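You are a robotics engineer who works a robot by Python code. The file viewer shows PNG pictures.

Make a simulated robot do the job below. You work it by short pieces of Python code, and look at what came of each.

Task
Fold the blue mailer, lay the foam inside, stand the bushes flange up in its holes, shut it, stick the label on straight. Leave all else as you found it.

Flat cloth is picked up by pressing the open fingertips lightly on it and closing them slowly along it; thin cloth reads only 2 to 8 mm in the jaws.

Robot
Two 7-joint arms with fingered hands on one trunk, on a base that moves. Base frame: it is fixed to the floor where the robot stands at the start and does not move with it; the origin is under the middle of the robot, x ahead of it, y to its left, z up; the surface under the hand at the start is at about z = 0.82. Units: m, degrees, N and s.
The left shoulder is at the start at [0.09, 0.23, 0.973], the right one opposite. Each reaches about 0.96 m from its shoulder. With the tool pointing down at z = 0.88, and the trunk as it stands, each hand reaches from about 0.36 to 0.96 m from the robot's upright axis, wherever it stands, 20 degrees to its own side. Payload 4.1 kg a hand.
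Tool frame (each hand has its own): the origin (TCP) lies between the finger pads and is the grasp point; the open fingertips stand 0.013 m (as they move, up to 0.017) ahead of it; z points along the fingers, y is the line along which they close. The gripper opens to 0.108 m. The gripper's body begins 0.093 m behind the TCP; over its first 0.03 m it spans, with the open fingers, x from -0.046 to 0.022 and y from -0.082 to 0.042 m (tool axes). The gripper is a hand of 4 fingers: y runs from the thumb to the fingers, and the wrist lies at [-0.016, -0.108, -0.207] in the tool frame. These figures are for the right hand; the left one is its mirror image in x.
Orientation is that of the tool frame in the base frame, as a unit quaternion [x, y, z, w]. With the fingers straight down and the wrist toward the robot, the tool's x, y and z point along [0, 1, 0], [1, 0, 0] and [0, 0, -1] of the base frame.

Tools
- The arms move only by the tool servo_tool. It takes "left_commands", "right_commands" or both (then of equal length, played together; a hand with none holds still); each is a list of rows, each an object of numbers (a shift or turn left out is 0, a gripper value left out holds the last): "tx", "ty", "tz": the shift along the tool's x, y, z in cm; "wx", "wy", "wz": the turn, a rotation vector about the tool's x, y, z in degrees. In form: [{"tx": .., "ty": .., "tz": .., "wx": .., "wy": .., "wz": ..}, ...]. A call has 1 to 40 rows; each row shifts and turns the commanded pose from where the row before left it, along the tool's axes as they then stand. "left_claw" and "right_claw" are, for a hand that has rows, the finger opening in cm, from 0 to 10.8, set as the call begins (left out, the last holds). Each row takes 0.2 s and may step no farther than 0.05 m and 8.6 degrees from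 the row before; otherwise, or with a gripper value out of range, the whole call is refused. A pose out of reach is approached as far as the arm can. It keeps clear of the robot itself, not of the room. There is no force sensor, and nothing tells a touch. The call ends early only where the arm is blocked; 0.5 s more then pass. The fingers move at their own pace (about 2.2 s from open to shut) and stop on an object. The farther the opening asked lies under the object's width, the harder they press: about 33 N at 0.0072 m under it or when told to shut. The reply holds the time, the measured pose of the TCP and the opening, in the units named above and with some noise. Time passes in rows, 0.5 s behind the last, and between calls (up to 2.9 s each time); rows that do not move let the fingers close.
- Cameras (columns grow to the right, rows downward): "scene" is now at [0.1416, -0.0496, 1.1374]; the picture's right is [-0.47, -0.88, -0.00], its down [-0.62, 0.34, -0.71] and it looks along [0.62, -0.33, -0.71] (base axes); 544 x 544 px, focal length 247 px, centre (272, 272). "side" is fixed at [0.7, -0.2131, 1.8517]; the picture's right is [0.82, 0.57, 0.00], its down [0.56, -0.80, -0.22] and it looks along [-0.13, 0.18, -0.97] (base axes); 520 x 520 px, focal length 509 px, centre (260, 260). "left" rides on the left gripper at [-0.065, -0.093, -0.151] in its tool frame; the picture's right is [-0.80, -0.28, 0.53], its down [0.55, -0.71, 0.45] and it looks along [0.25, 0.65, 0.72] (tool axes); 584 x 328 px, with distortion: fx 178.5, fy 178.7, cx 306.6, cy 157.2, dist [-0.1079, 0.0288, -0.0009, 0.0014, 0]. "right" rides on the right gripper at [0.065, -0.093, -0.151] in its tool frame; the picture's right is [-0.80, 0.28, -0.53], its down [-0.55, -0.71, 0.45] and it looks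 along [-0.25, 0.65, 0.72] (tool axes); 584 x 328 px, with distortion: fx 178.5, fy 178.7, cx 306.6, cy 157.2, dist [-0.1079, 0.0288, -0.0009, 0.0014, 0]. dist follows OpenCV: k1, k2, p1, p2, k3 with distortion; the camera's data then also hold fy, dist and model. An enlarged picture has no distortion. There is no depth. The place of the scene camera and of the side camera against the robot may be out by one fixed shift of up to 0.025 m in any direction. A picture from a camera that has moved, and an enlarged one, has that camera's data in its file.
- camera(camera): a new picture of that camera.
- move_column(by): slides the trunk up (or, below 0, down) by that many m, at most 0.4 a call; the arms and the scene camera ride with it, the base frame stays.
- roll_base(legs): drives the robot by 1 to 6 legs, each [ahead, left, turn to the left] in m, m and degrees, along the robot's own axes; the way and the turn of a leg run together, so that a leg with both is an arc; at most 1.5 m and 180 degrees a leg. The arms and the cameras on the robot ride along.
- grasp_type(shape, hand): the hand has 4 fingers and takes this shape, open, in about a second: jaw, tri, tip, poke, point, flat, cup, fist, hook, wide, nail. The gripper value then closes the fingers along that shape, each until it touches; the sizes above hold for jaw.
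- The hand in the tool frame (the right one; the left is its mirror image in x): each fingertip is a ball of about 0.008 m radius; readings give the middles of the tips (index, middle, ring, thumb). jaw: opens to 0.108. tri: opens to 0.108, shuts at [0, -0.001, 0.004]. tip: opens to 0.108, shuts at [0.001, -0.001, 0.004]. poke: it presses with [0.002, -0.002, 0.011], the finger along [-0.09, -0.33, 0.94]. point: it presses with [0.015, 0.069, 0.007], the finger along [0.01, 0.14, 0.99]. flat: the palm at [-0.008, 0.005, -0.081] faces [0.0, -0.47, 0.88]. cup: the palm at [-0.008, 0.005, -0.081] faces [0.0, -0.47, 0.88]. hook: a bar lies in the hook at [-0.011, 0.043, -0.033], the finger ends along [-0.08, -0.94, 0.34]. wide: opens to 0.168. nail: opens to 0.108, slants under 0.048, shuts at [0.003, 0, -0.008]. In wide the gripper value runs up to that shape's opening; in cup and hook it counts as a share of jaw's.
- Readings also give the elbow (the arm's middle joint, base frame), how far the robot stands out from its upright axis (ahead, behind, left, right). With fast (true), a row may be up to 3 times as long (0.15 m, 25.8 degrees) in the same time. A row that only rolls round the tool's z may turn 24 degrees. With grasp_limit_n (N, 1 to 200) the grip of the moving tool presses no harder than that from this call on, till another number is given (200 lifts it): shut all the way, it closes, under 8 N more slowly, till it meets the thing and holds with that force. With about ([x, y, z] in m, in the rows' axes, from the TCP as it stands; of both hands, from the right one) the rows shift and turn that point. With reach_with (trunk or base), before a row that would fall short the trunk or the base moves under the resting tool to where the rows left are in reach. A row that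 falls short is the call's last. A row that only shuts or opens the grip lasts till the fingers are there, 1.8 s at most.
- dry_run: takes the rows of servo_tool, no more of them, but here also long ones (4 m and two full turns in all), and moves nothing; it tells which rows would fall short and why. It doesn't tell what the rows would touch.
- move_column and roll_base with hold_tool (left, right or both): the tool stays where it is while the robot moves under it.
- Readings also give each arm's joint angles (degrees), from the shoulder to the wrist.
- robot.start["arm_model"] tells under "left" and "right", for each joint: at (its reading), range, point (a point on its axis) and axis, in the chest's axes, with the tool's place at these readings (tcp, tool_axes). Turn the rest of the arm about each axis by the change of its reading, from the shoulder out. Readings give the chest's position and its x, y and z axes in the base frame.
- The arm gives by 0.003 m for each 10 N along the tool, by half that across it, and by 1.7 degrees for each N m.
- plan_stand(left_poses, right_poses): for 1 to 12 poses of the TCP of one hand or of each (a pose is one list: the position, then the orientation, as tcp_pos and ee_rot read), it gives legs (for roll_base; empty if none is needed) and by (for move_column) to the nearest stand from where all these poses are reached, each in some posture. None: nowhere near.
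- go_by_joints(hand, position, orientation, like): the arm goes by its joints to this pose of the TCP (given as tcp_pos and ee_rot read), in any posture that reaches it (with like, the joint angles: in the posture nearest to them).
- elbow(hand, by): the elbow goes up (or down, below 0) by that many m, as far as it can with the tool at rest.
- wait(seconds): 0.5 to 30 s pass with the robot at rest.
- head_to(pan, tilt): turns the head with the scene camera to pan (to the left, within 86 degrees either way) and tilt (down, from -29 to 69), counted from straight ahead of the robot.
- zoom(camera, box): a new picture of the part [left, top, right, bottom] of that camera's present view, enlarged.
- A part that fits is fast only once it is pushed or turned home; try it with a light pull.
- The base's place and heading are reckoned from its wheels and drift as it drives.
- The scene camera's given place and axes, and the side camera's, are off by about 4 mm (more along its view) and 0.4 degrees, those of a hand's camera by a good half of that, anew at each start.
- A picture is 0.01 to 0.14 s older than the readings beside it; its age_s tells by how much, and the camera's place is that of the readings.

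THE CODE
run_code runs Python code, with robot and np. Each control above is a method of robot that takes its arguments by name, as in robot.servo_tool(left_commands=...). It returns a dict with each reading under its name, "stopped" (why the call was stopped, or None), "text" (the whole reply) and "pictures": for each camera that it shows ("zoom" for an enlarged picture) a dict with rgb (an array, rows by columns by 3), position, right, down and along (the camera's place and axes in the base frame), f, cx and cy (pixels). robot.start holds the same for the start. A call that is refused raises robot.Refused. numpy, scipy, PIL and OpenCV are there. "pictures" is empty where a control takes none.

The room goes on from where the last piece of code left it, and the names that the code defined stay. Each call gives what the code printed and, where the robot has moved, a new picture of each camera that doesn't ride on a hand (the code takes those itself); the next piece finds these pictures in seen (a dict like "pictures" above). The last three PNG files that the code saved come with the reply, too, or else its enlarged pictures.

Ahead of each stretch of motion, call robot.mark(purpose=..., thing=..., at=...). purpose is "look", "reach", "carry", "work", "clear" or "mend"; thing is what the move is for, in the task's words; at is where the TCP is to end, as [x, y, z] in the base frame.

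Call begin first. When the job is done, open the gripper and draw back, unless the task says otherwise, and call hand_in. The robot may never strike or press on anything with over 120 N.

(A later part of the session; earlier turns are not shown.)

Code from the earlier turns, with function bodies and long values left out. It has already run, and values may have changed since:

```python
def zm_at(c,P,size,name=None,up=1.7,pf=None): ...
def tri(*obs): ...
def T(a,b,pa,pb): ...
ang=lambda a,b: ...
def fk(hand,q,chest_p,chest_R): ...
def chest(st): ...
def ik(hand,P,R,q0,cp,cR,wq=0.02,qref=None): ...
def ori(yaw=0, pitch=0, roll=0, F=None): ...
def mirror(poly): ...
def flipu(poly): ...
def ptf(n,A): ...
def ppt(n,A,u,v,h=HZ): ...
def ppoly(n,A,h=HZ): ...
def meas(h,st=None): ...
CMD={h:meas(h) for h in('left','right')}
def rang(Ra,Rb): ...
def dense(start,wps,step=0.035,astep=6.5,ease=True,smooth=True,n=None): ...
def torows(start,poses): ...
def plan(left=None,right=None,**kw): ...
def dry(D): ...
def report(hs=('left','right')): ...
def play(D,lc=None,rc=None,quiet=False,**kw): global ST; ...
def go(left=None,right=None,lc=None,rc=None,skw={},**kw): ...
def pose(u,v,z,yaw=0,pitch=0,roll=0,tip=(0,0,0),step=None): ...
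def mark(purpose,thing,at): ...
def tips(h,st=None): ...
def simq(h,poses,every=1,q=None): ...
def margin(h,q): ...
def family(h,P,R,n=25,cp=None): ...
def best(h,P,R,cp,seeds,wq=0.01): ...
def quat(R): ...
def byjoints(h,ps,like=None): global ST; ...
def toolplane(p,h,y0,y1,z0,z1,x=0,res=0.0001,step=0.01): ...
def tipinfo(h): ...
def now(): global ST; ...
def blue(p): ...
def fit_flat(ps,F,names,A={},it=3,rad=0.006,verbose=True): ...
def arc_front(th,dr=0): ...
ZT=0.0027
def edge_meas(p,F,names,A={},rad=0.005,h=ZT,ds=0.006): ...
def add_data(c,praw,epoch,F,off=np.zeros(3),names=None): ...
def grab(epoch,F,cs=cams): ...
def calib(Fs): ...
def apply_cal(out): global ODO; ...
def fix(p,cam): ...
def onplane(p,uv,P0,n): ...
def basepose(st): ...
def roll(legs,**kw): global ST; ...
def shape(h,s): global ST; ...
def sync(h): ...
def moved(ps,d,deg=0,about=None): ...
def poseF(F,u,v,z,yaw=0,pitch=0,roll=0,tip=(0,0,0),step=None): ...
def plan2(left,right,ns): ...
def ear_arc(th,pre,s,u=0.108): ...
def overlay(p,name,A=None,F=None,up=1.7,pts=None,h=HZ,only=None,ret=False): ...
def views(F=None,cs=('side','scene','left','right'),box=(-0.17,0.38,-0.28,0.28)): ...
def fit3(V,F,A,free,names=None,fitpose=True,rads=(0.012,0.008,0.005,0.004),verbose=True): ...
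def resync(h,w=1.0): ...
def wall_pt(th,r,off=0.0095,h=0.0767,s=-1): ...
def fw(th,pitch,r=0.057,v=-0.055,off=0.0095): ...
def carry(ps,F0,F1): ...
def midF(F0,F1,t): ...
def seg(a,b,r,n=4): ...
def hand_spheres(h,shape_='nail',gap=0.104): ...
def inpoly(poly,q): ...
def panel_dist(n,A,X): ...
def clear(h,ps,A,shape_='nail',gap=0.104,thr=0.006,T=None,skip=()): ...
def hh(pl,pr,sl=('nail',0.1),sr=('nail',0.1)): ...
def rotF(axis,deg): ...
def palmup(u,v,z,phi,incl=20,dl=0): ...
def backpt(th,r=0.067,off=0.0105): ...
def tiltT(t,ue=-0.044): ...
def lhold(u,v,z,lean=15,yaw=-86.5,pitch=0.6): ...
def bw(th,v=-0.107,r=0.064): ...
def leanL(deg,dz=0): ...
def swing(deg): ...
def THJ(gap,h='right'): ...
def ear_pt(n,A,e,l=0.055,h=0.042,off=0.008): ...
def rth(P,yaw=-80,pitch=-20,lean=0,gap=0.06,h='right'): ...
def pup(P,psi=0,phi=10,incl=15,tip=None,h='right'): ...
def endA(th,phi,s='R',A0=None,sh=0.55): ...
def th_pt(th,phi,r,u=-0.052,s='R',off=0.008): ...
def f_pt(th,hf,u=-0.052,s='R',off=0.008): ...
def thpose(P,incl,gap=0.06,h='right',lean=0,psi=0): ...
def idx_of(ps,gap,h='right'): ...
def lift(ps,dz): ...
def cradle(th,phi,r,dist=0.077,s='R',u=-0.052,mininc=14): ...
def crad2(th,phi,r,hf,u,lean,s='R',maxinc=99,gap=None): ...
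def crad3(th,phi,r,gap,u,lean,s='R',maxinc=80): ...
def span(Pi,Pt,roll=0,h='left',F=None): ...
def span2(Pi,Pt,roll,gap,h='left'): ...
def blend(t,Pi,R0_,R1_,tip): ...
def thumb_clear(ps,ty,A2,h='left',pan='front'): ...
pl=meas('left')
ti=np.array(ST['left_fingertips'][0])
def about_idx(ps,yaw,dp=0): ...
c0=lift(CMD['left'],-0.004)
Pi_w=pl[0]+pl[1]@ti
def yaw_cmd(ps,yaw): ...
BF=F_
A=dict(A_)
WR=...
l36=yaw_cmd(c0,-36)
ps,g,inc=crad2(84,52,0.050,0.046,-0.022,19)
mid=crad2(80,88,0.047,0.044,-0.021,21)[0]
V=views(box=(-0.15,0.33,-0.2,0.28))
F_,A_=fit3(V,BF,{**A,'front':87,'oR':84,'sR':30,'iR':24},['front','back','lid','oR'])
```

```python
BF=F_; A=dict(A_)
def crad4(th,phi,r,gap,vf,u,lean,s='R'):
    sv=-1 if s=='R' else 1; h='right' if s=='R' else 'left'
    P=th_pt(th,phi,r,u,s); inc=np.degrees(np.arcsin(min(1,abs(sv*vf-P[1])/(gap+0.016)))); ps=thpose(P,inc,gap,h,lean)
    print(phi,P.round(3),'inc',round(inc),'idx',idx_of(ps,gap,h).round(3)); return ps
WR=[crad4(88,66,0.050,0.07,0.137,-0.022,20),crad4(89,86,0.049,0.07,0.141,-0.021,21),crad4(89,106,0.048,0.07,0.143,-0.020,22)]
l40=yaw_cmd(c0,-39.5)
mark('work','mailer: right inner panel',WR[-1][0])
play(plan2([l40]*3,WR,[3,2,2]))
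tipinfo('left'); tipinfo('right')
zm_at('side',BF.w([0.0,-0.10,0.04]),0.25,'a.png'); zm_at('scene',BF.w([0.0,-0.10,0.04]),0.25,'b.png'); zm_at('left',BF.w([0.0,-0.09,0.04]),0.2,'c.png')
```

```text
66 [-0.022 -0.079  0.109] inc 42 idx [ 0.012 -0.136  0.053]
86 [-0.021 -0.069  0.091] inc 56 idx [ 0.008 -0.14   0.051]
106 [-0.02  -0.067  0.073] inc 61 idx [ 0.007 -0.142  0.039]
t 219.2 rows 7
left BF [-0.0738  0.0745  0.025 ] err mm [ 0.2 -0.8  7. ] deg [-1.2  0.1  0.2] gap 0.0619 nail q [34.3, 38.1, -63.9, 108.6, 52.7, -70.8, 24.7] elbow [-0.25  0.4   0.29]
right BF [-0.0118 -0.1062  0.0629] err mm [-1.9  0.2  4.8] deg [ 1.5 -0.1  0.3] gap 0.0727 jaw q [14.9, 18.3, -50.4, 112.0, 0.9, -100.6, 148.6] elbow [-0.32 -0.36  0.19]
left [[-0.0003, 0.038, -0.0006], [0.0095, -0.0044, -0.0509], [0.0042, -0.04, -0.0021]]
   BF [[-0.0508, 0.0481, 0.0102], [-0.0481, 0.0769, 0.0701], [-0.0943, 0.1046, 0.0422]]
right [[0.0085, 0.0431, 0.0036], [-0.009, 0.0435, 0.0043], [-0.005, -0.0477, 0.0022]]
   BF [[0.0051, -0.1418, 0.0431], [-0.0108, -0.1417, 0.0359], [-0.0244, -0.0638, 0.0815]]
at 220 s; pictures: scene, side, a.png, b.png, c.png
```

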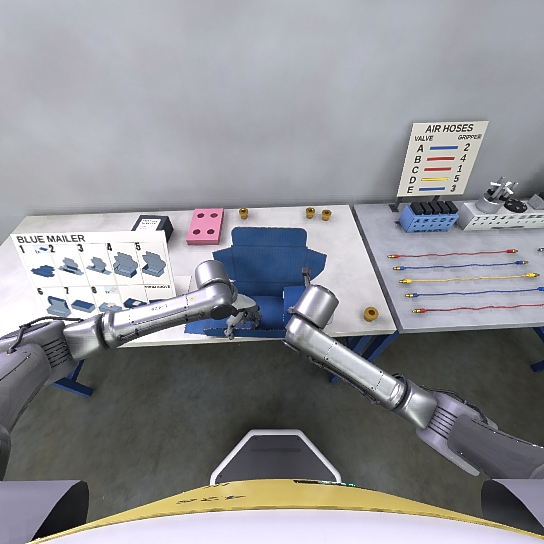

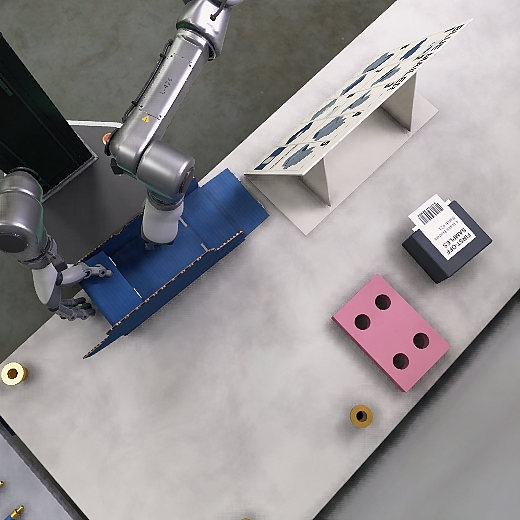

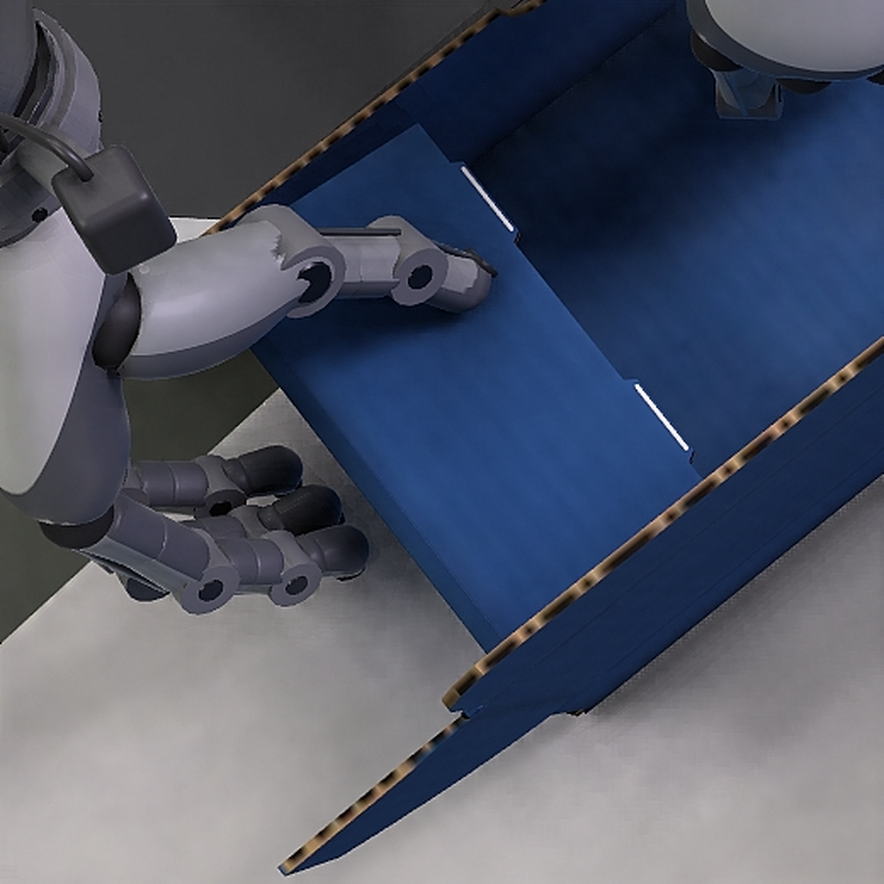

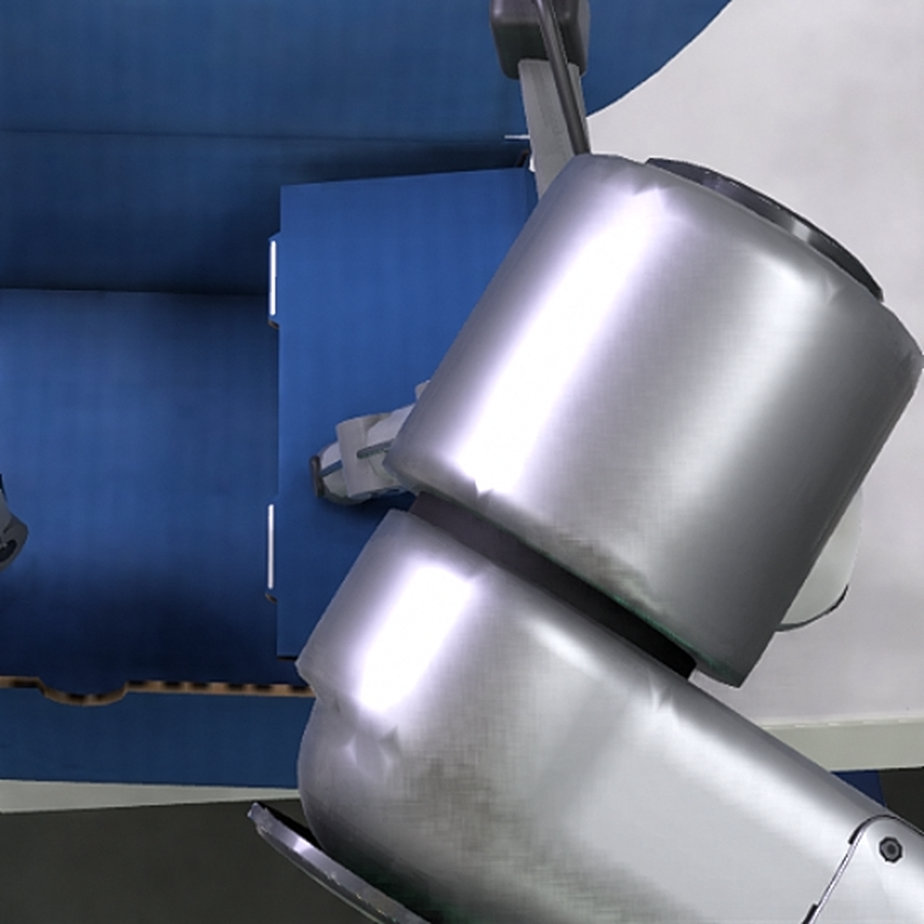

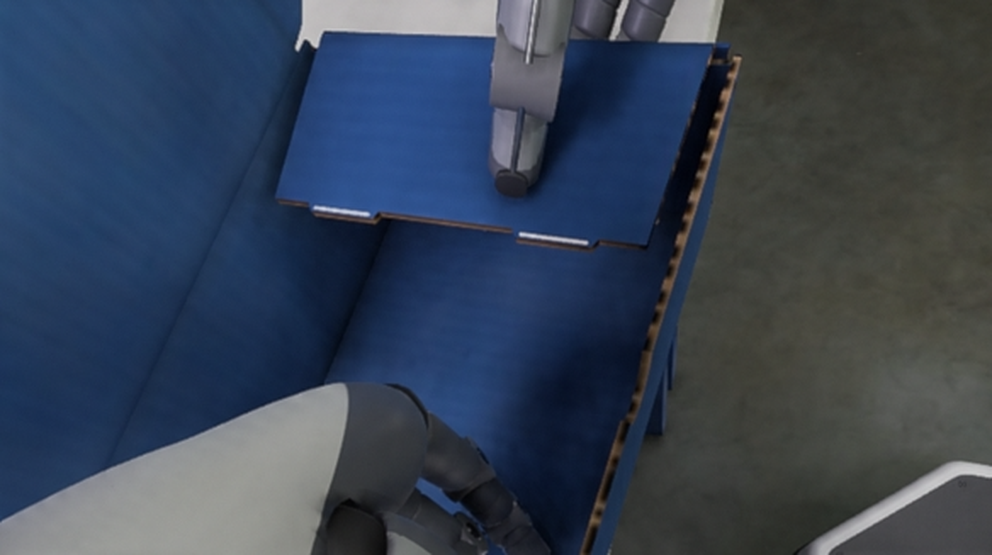

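```python
V=views(box=(-0.15,0.2,-0.2,0.28))
A1={**endA(90,97),'front':88,'back':85,'eFR':92,'eBR':105,'lid':-3}
F_,A_=fit3(V,BF,A1,['front','back','lid'],names=['front','back','lid','tuck','dL','dR','oL','iL','eFL','eBL'])
pr=zm_at('right',BF.w([0.06,-0.11,0.065]),0.08,'a.png'); zm_at('scene',BF.w([0.07,-0.11,0.07]),0.07,'b.png',up=1.3); zm_at('left',BF.w([-0.07,-0.11,0.06]),0.07,'c.png')
```

```text
pose [ 0.3938 -0.1556] -14.66 vs BF [ 0.0021 -0.0007] mad 0.47 {'front': (np.float64(87.8), 39), 'back': (np.float64(84.8), 6), 'lid': (np.float64(-3.2), 3)}
at 220 s; pictures: a.png, b.png, c.png
```

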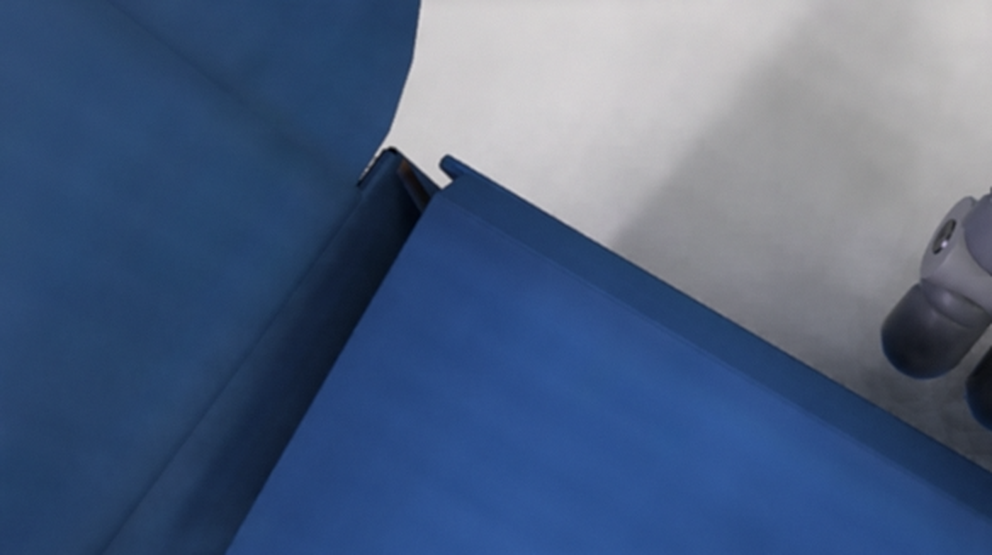

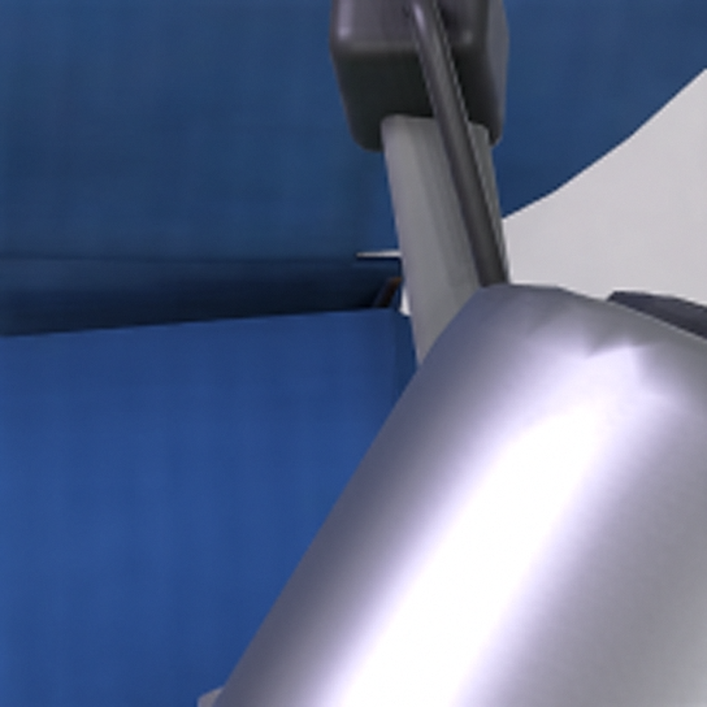

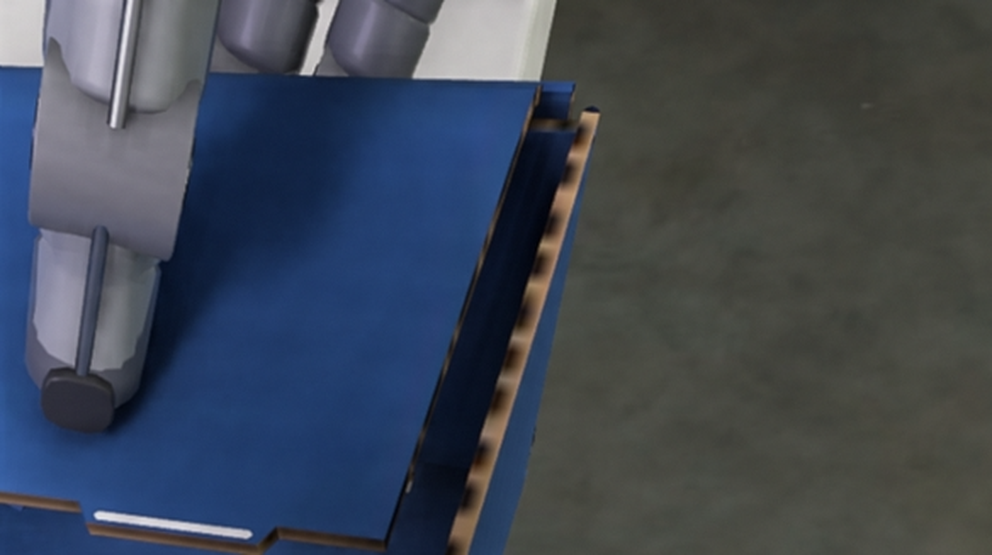

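```python
BF=F_; A=dict(A_)
ps=lift(CMD['right'],0.010)
mark('work','mailer: right inner panel',ps[0])
play(plan2(None,[ps],[2]))
tipinfo('right')
V=views(box=(-0.15,0.2,-0.2,0.28))
F_,A_=fit3(V,BF,A,['front','back','lid'],names=['front','back','lid','tuck','dL','dR','oL','iL','eFL','eBL'])
overlay(zm_at('right',BF.w([0.06,-0.11,0.065]),0.08),'a.png',{**A_,'eBR':95},F_,h=ZT,only=['eBR','oR','iR','back']); zm_at('scene',BF.w([0.07,-0.11,0.07]),0.07,'b.png',up=1.3); zm_at('left',BF.w([0.0,-0.09,0.04]),0.2,'c.png')
```

```text
t 220.7 rows 2
right BF [-0.0133 -0.1066  0.0677] err mm [-1.3 -0.8 -0.4] deg [ 0.5 -0.1 -0.2] gap 0.0653 jaw q [15.2, 17.9, -50.6, 112.6, 0.0, -102.5, 148.4] elbow [-0.32 -0.36  0.19]
right [[0.0085, 0.0431, 0.0036], [-0.009, 0.0435, 0.0043], [-0.0046, -0.0371, 0.0034]]
   BF [[0.0038, -0.1425, 0.0486], [-0.0122, -0.1426, 0.0413], [-0.0233, -0.0725, 0.0799]]
pose [ 0.3939 -0.1556] -14.63 vs BF [0. 0.] mad 0.52 {'front': (np.float64(88.7), 36), 'back': (np.float64(83.6), 5), 'lid': (np.float64(-3.2), 2)}
at 221 s; pictures: scene, side, a.png, b.png, c.png
```

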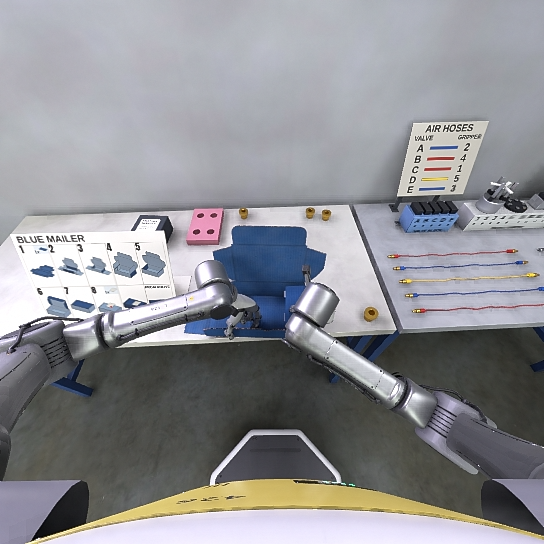

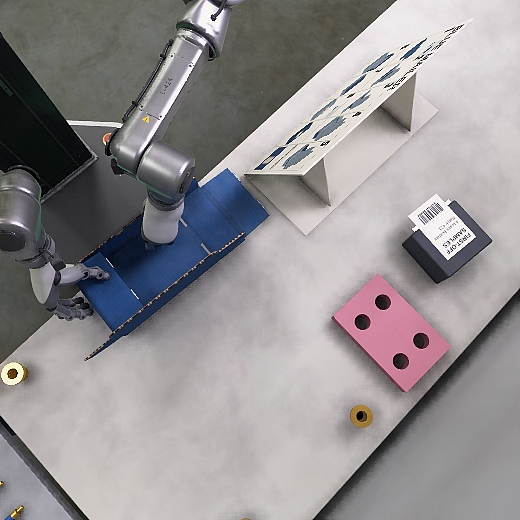

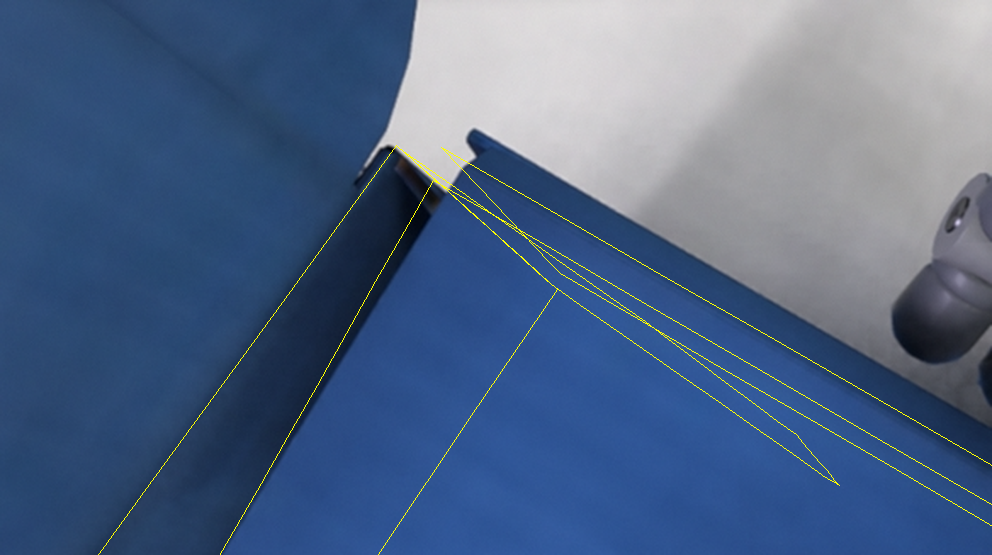

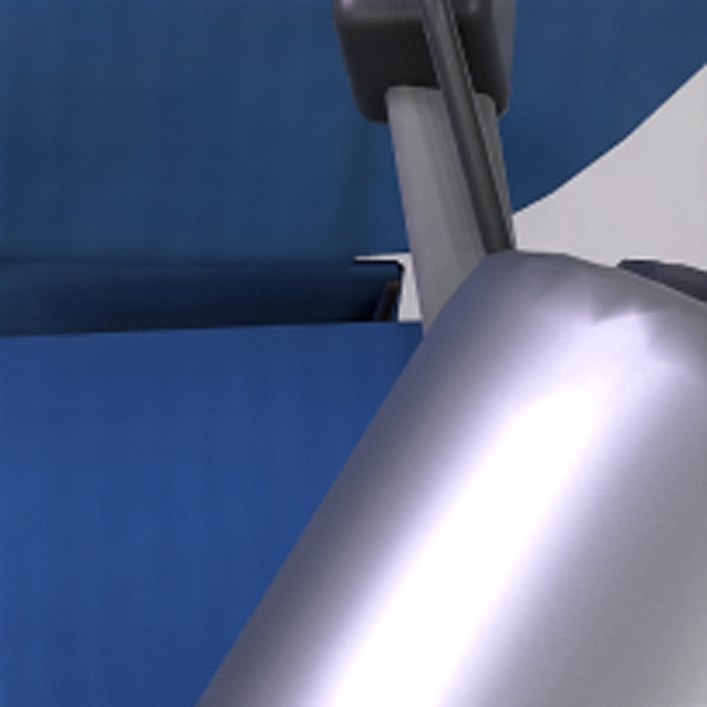

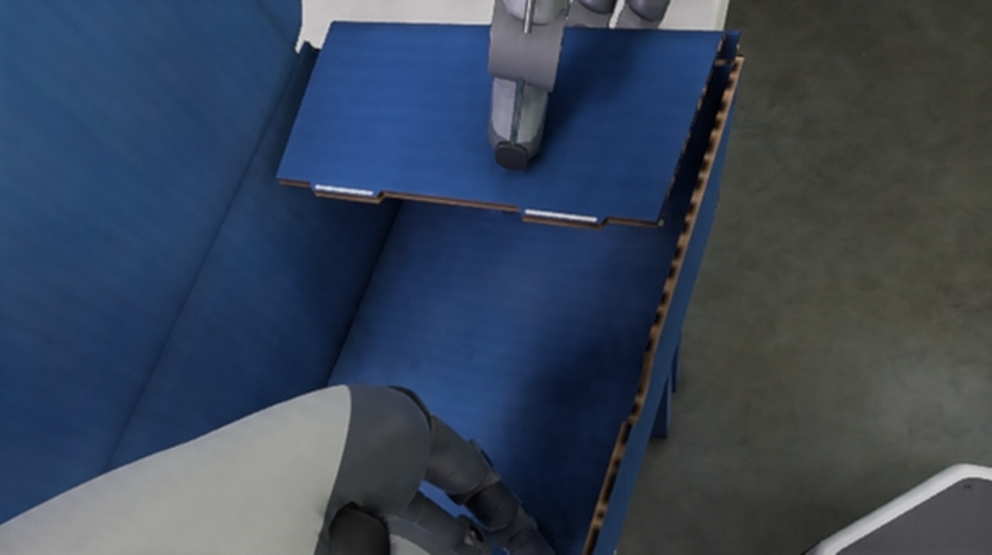

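```python
ps=(CMD['right'][0]+BF.d([0,0.003,0.014]),CMD['right'][1])
play(plan2(None,[ps],[2]))
tipinfo('right')
V=views(box=(-0.15,0.2,-0.2,0.28))
F_,A_=fit3(V,BF,A,['front','back','lid'],names=['front','back','lid','tuck','dL','dR','oL','iL','eFL','eBL'])
overlay(zm_at('right',BF.w([0.06,-0.11,0.065]),0.08),'a.png',{**A_,'eBR':95},F_,h=ZT,only=['eBR','back']); zm_at('side',BF.w([0.07,-0.11,0.07]),0.16,'b.png',up=1.3); zm_at('left',BF.w([0.0,-0.09,0.04]),0.2,'c.png')
```

```text
t 222.4 rows 2
right BF [-0.0114 -0.1021  0.0817] err mm [ 0.6  0.8 -0.4] deg [ 0.1 -0.2 -0.1] gap 0.0707 jaw q [16.4, 17.7, -50.7, 114.0, 0.7, -104.9, 148.8] elbow [-0.32 -0.36  0.19]
right [[0.0085, 0.0431, 0.0036], [-0.009, 0.0435, 0.0043], [-0.0053, -0.0444, 0.0029]]
   BF [[0.0055, -0.1381, 0.0628], [-0.0104, -0.1382, 0.0556], [-0.0234, -0.0617, 0.097]]
pose [ 0.3938 -0.1556] -14.64 vs BF [-0.0001 -0.    ] mad 0.59 {'front': (np.float64(88.6), 43), 'back': (np.float64(79.3), 5), 'lid': (np.float64(-2.6), 4)}
at 222 s; pictures: scene, side, a.png, b.png, c.png
```

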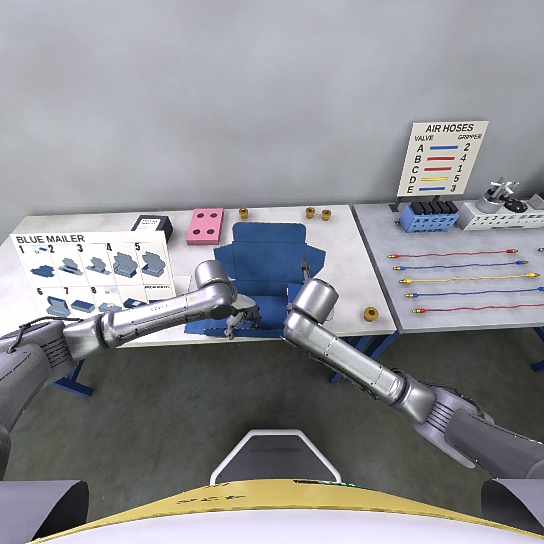

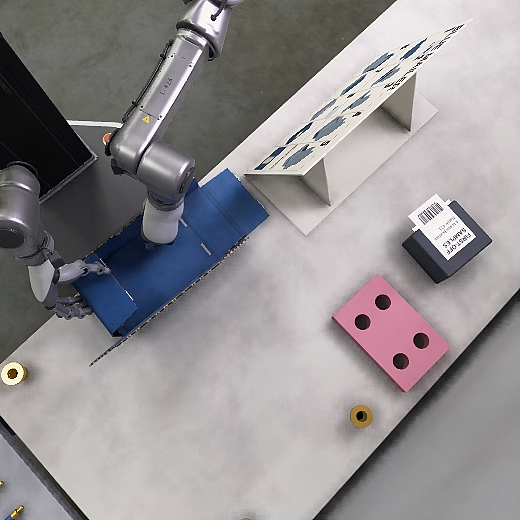

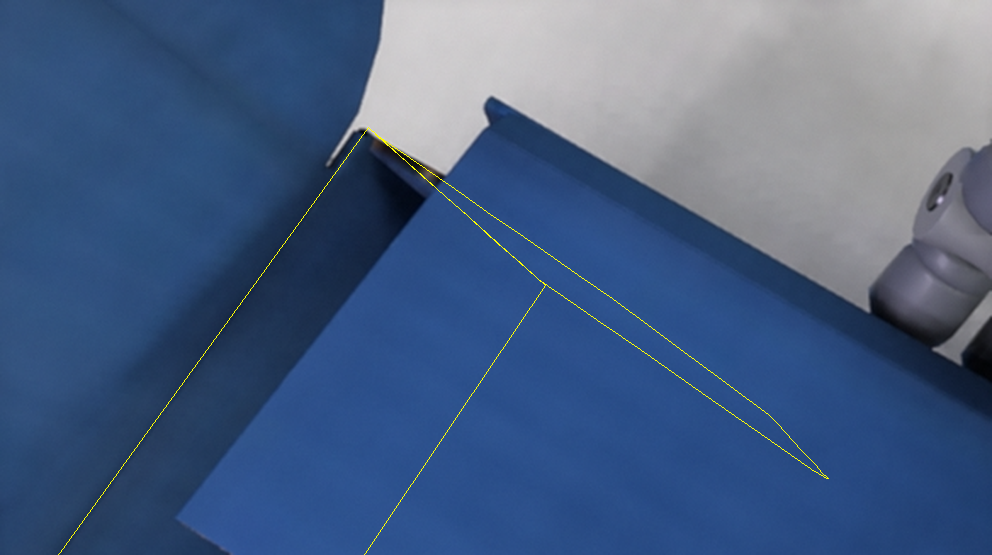

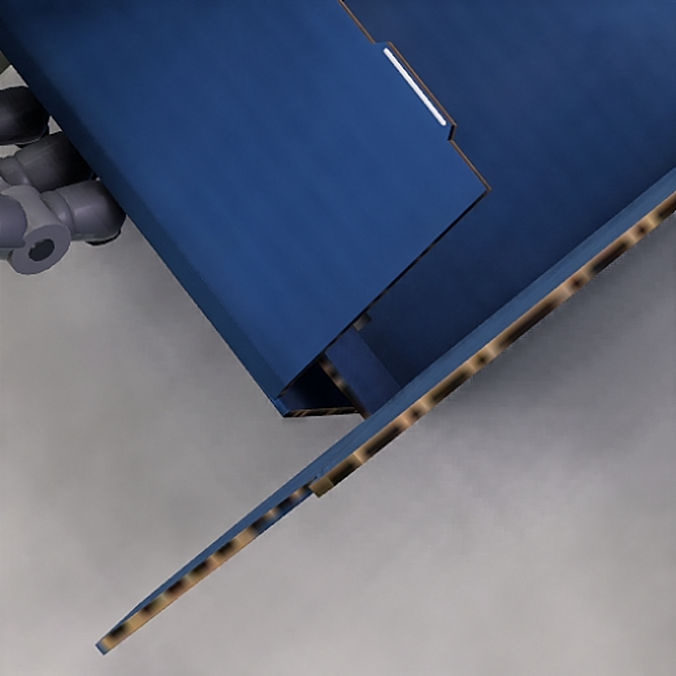

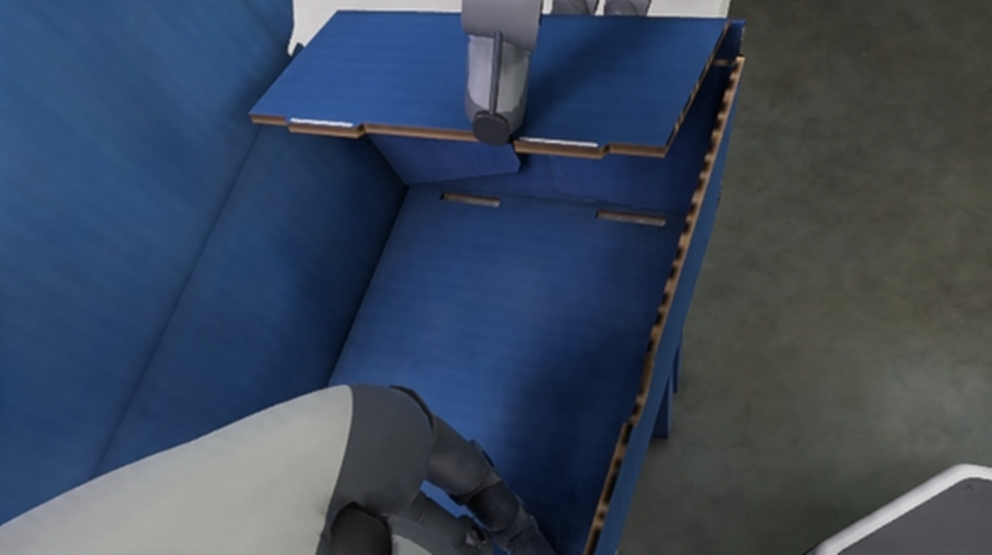

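```python
ps=(CMD['right'][0]+BF.d([0,0.006,0.0]),CMD['right'][1])
play(plan2(None,[ps],[2]),grasp_limit_n=6)
tipinfo('right')
def look_r(n=1):
    global F_,A_
    V=views(box=(-0.15,0.2,-0.2,0.28))
    F_,A_=fit3(V,BF,A,['front','back','lid'],names=['front','back','lid','tuck','dL','dR','oL','iL','eFL','eBL'])
    overlay(zm_at('right',BF.w([0.05,-0.11,0.06]),0.11),'a.png',{**A_,'eBR':90,'oR':90},F_,h=ZT,only=['eBR','back','oR']); zm_at('side',BF.w([0.0,-0.11,0.05]),0.25,'b.png'); zm_at('left',BF.w([0.0,-0.09,0.04]),0.2,'c.png')
A.update(back=79); look_r()
```

```text
t 223.3 rows 2
right BF [-0.0119 -0.0975  0.081 ] err mm [ 0.  -0.6 -1.1] deg [-0.  -0.2 -0.1] gap 0.0726 jaw q [16.6, 17.0, -51.0, 113.4, 0.3, -105.1, 149.0] elbow [-0.32 -0.35  0.19]
right [[0.0085, 0.0431, 0.0036], [-0.009, 0.0435, 0.0043], [-0.0049, -0.043, 0.0037]]
   BF [[0.005, -0.1336, 0.0622], [-0.011, -0.1337, 0.0549], [-0.0231, -0.0579, 0.0951]]
pose [ 0.3936 -0.1555] -14.68 vs BF [-0.0003  0.0001] mad 0.47 {'front': (np.float64(88.9), 38), 'back': (np.float64(80.3), 4), 'lid': (np.float64(-4.0), 5)}
at 223 s; pictures: scene, side, a.png, b.png, c.png
```

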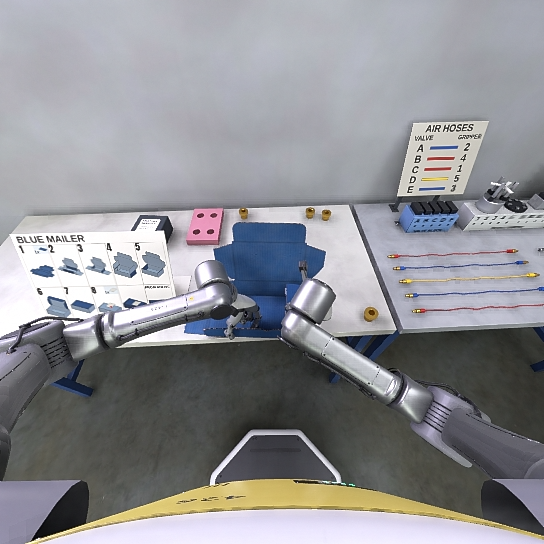

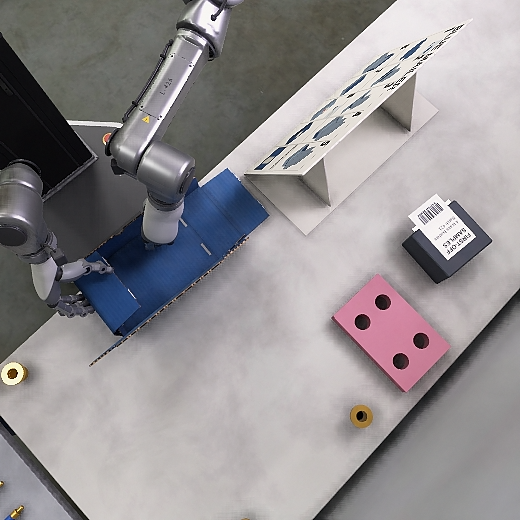

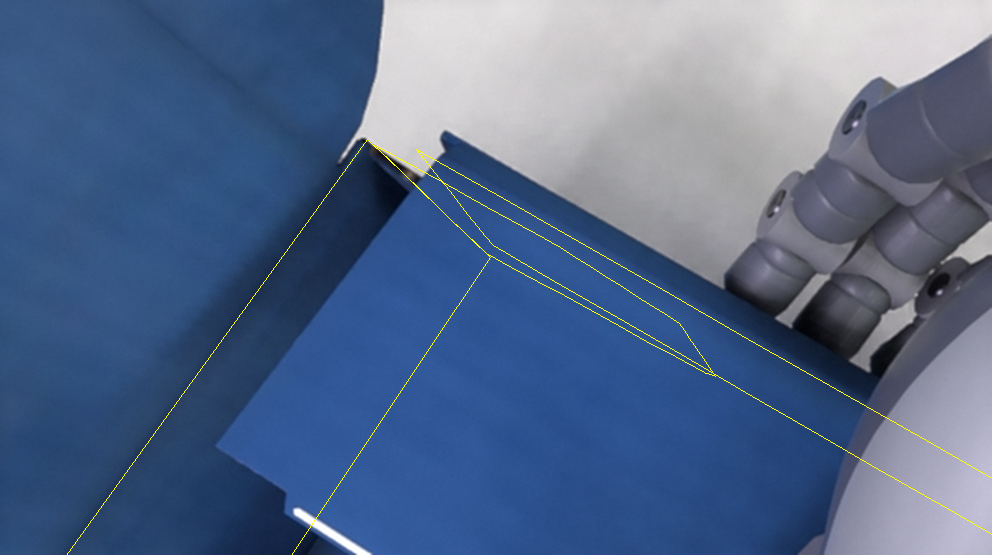

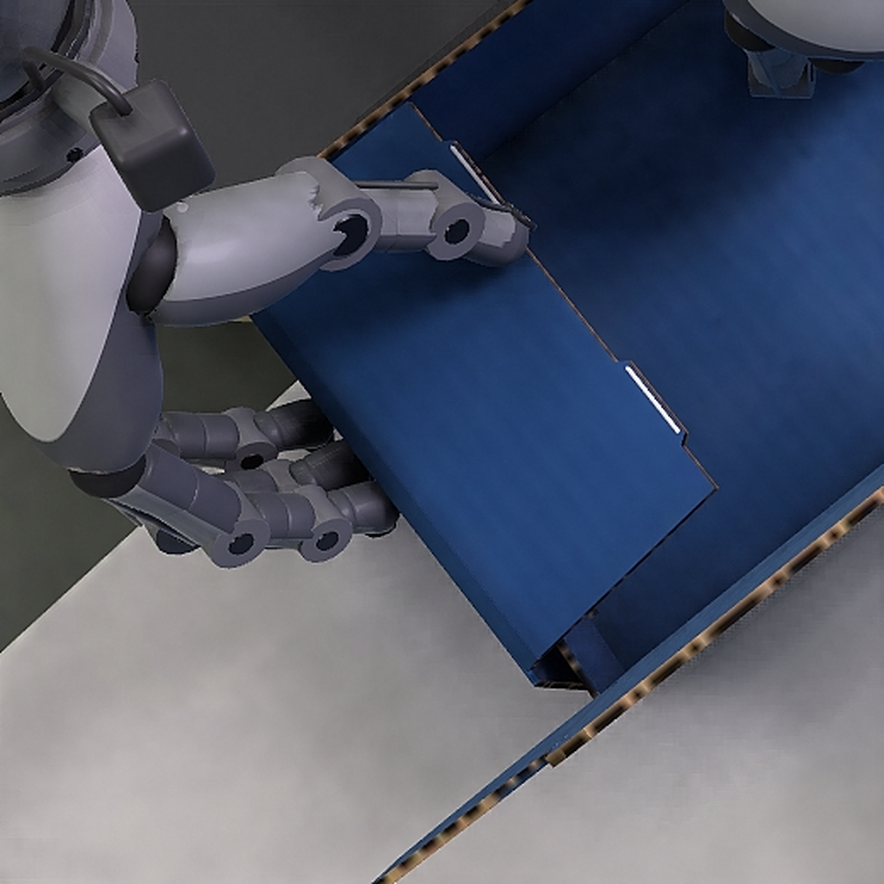

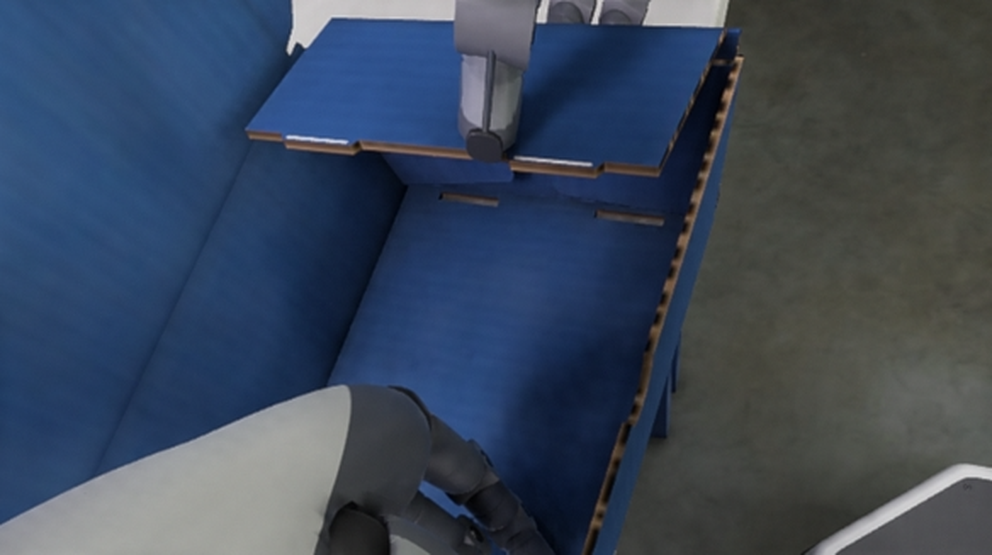

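```python
BF=F_; A=dict(A_)
WR=[crad4(90,90,0.057,0.07,0.1312,-0.021,22),crad4(90,107,0.055,0.07,0.1315,-0.021,22)]
play(plan2(None,WR,[2,2]))
tipinfo('right'); look_r()
```

```text
90 [-0.021 -0.059  0.087] inc 57 idx [ 0.008 -0.13   0.048]
107 [-0.021 -0.06   0.069] inc 57 idx [ 0.009 -0.131  0.03 ]
t 224.6 rows 4
right BF [-0.0089 -0.0965  0.055 ] err mm [0.8 0.5 3.7] deg [0.8 0.2 0.5] gap 0.0736 jaw q [13.8, 18.2, -49.2, 111.1, 2.3, -95.7, 147.8] elbow [-0.33 -0.37  0.18]
right [[0.0096, 0.0419, 0.004], [-0.009, 0.0435, 0.0043], [-0.0056, -0.0483, 0.0036]]
   BF [[0.0097, -0.1291, 0.0337], [-0.0072, -0.13, 0.0257], [-0.0227, -0.0543, 0.0753]]
pose [ 0.3936 -0.1555] -14.68 vs BF [ 0. -0.] mad 0.57 {'front': (np.float64(88.6), 47), 'back': (np.float64(81.1), 5), 'lid': (np.float64(-2.9), 2)}
at 225 s; pictures: scene, side, a.png, b.png, c.png
```

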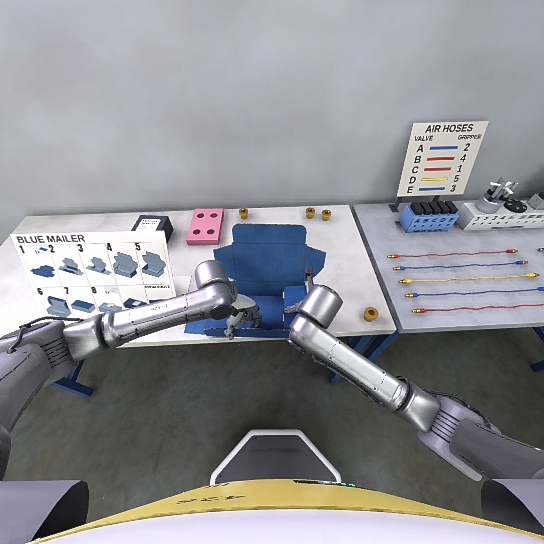

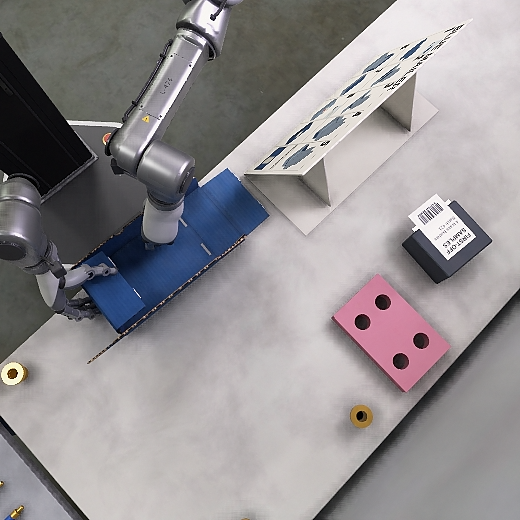

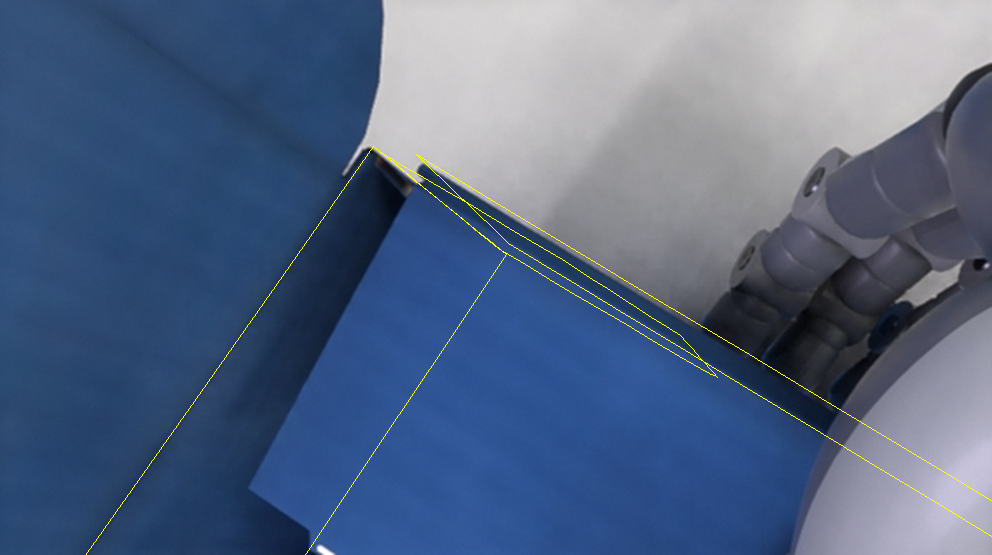

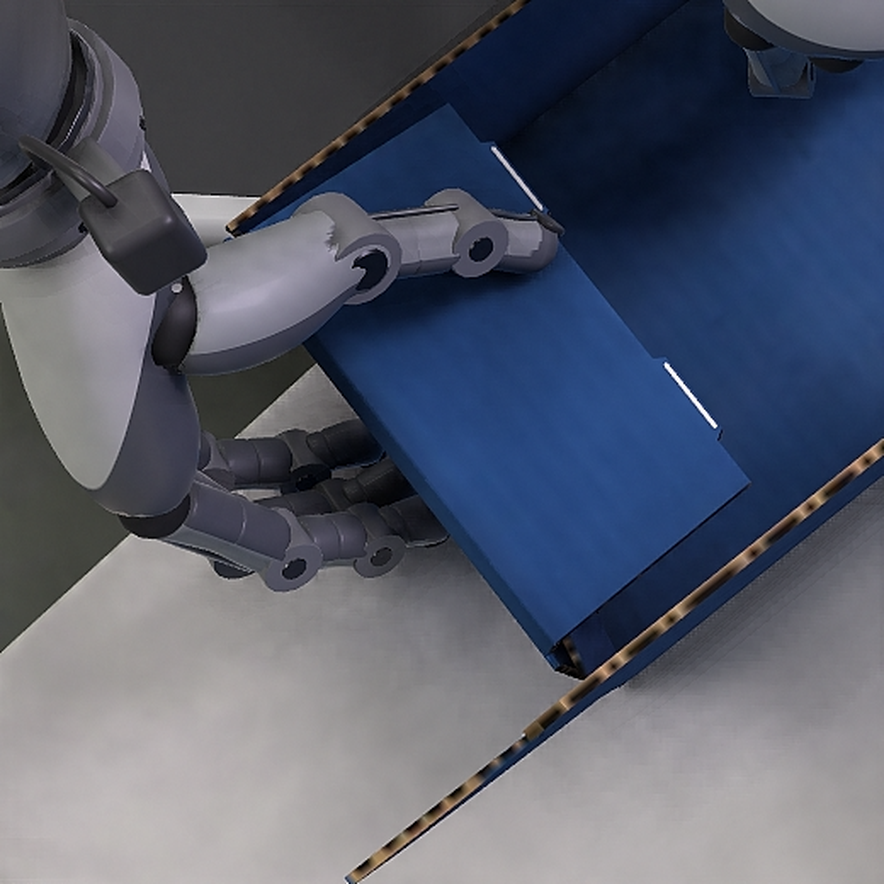

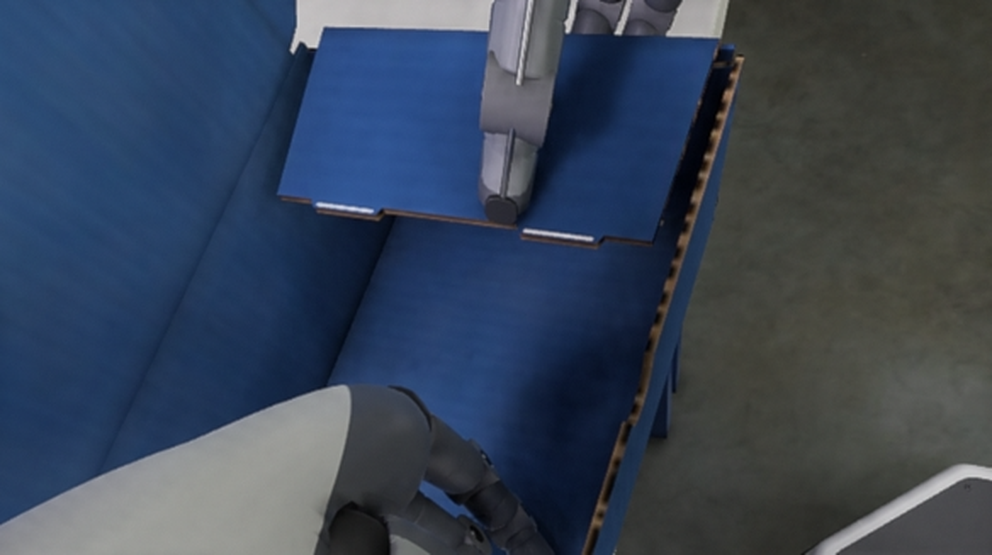

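```python
ps=crad4(90,86,0.056,0.07,0.1312,-0.021,22)
play(plan2(None,[ps],[3]))
tipinfo('right'); look_r()
```

```text
86 [-0.021 -0.061  0.091] inc 55 idx [ 0.01  -0.13   0.049]
t 225.8 rows 3
right BF [-0.0099 -0.0988  0.0715] err mm [-0.6 -1.1 -0.1] deg [-0.1  0.1  0. ] gap 0.0636 jaw q [14.2, 19.0, -48.5, 114.1, 3.7, -97.2, 147.4] elbow [-0.33 -0.37  0.19]
right [[0.0088, 0.0431, 0.0038], [-0.0103, 0.0443, 0.004], [-0.0036, -0.0338, 0.0035]]
   BF [[0.0087, -0.1318, 0.0489], [-0.0087, -0.1327, 0.0409], [-0.0194, -0.0691, 0.0856]]
pose [ 0.3938 -0.1555] -14.62 vs BF [0.0003 0.    ] mad 0.52 {'front': (np.float64(88.7), 43), 'back': (np.float64(80.9), 8), 'lid': (np.float64(-3.6), 3)}
at 226 s; pictures: scene, side, a.png, b.png, c.png
```

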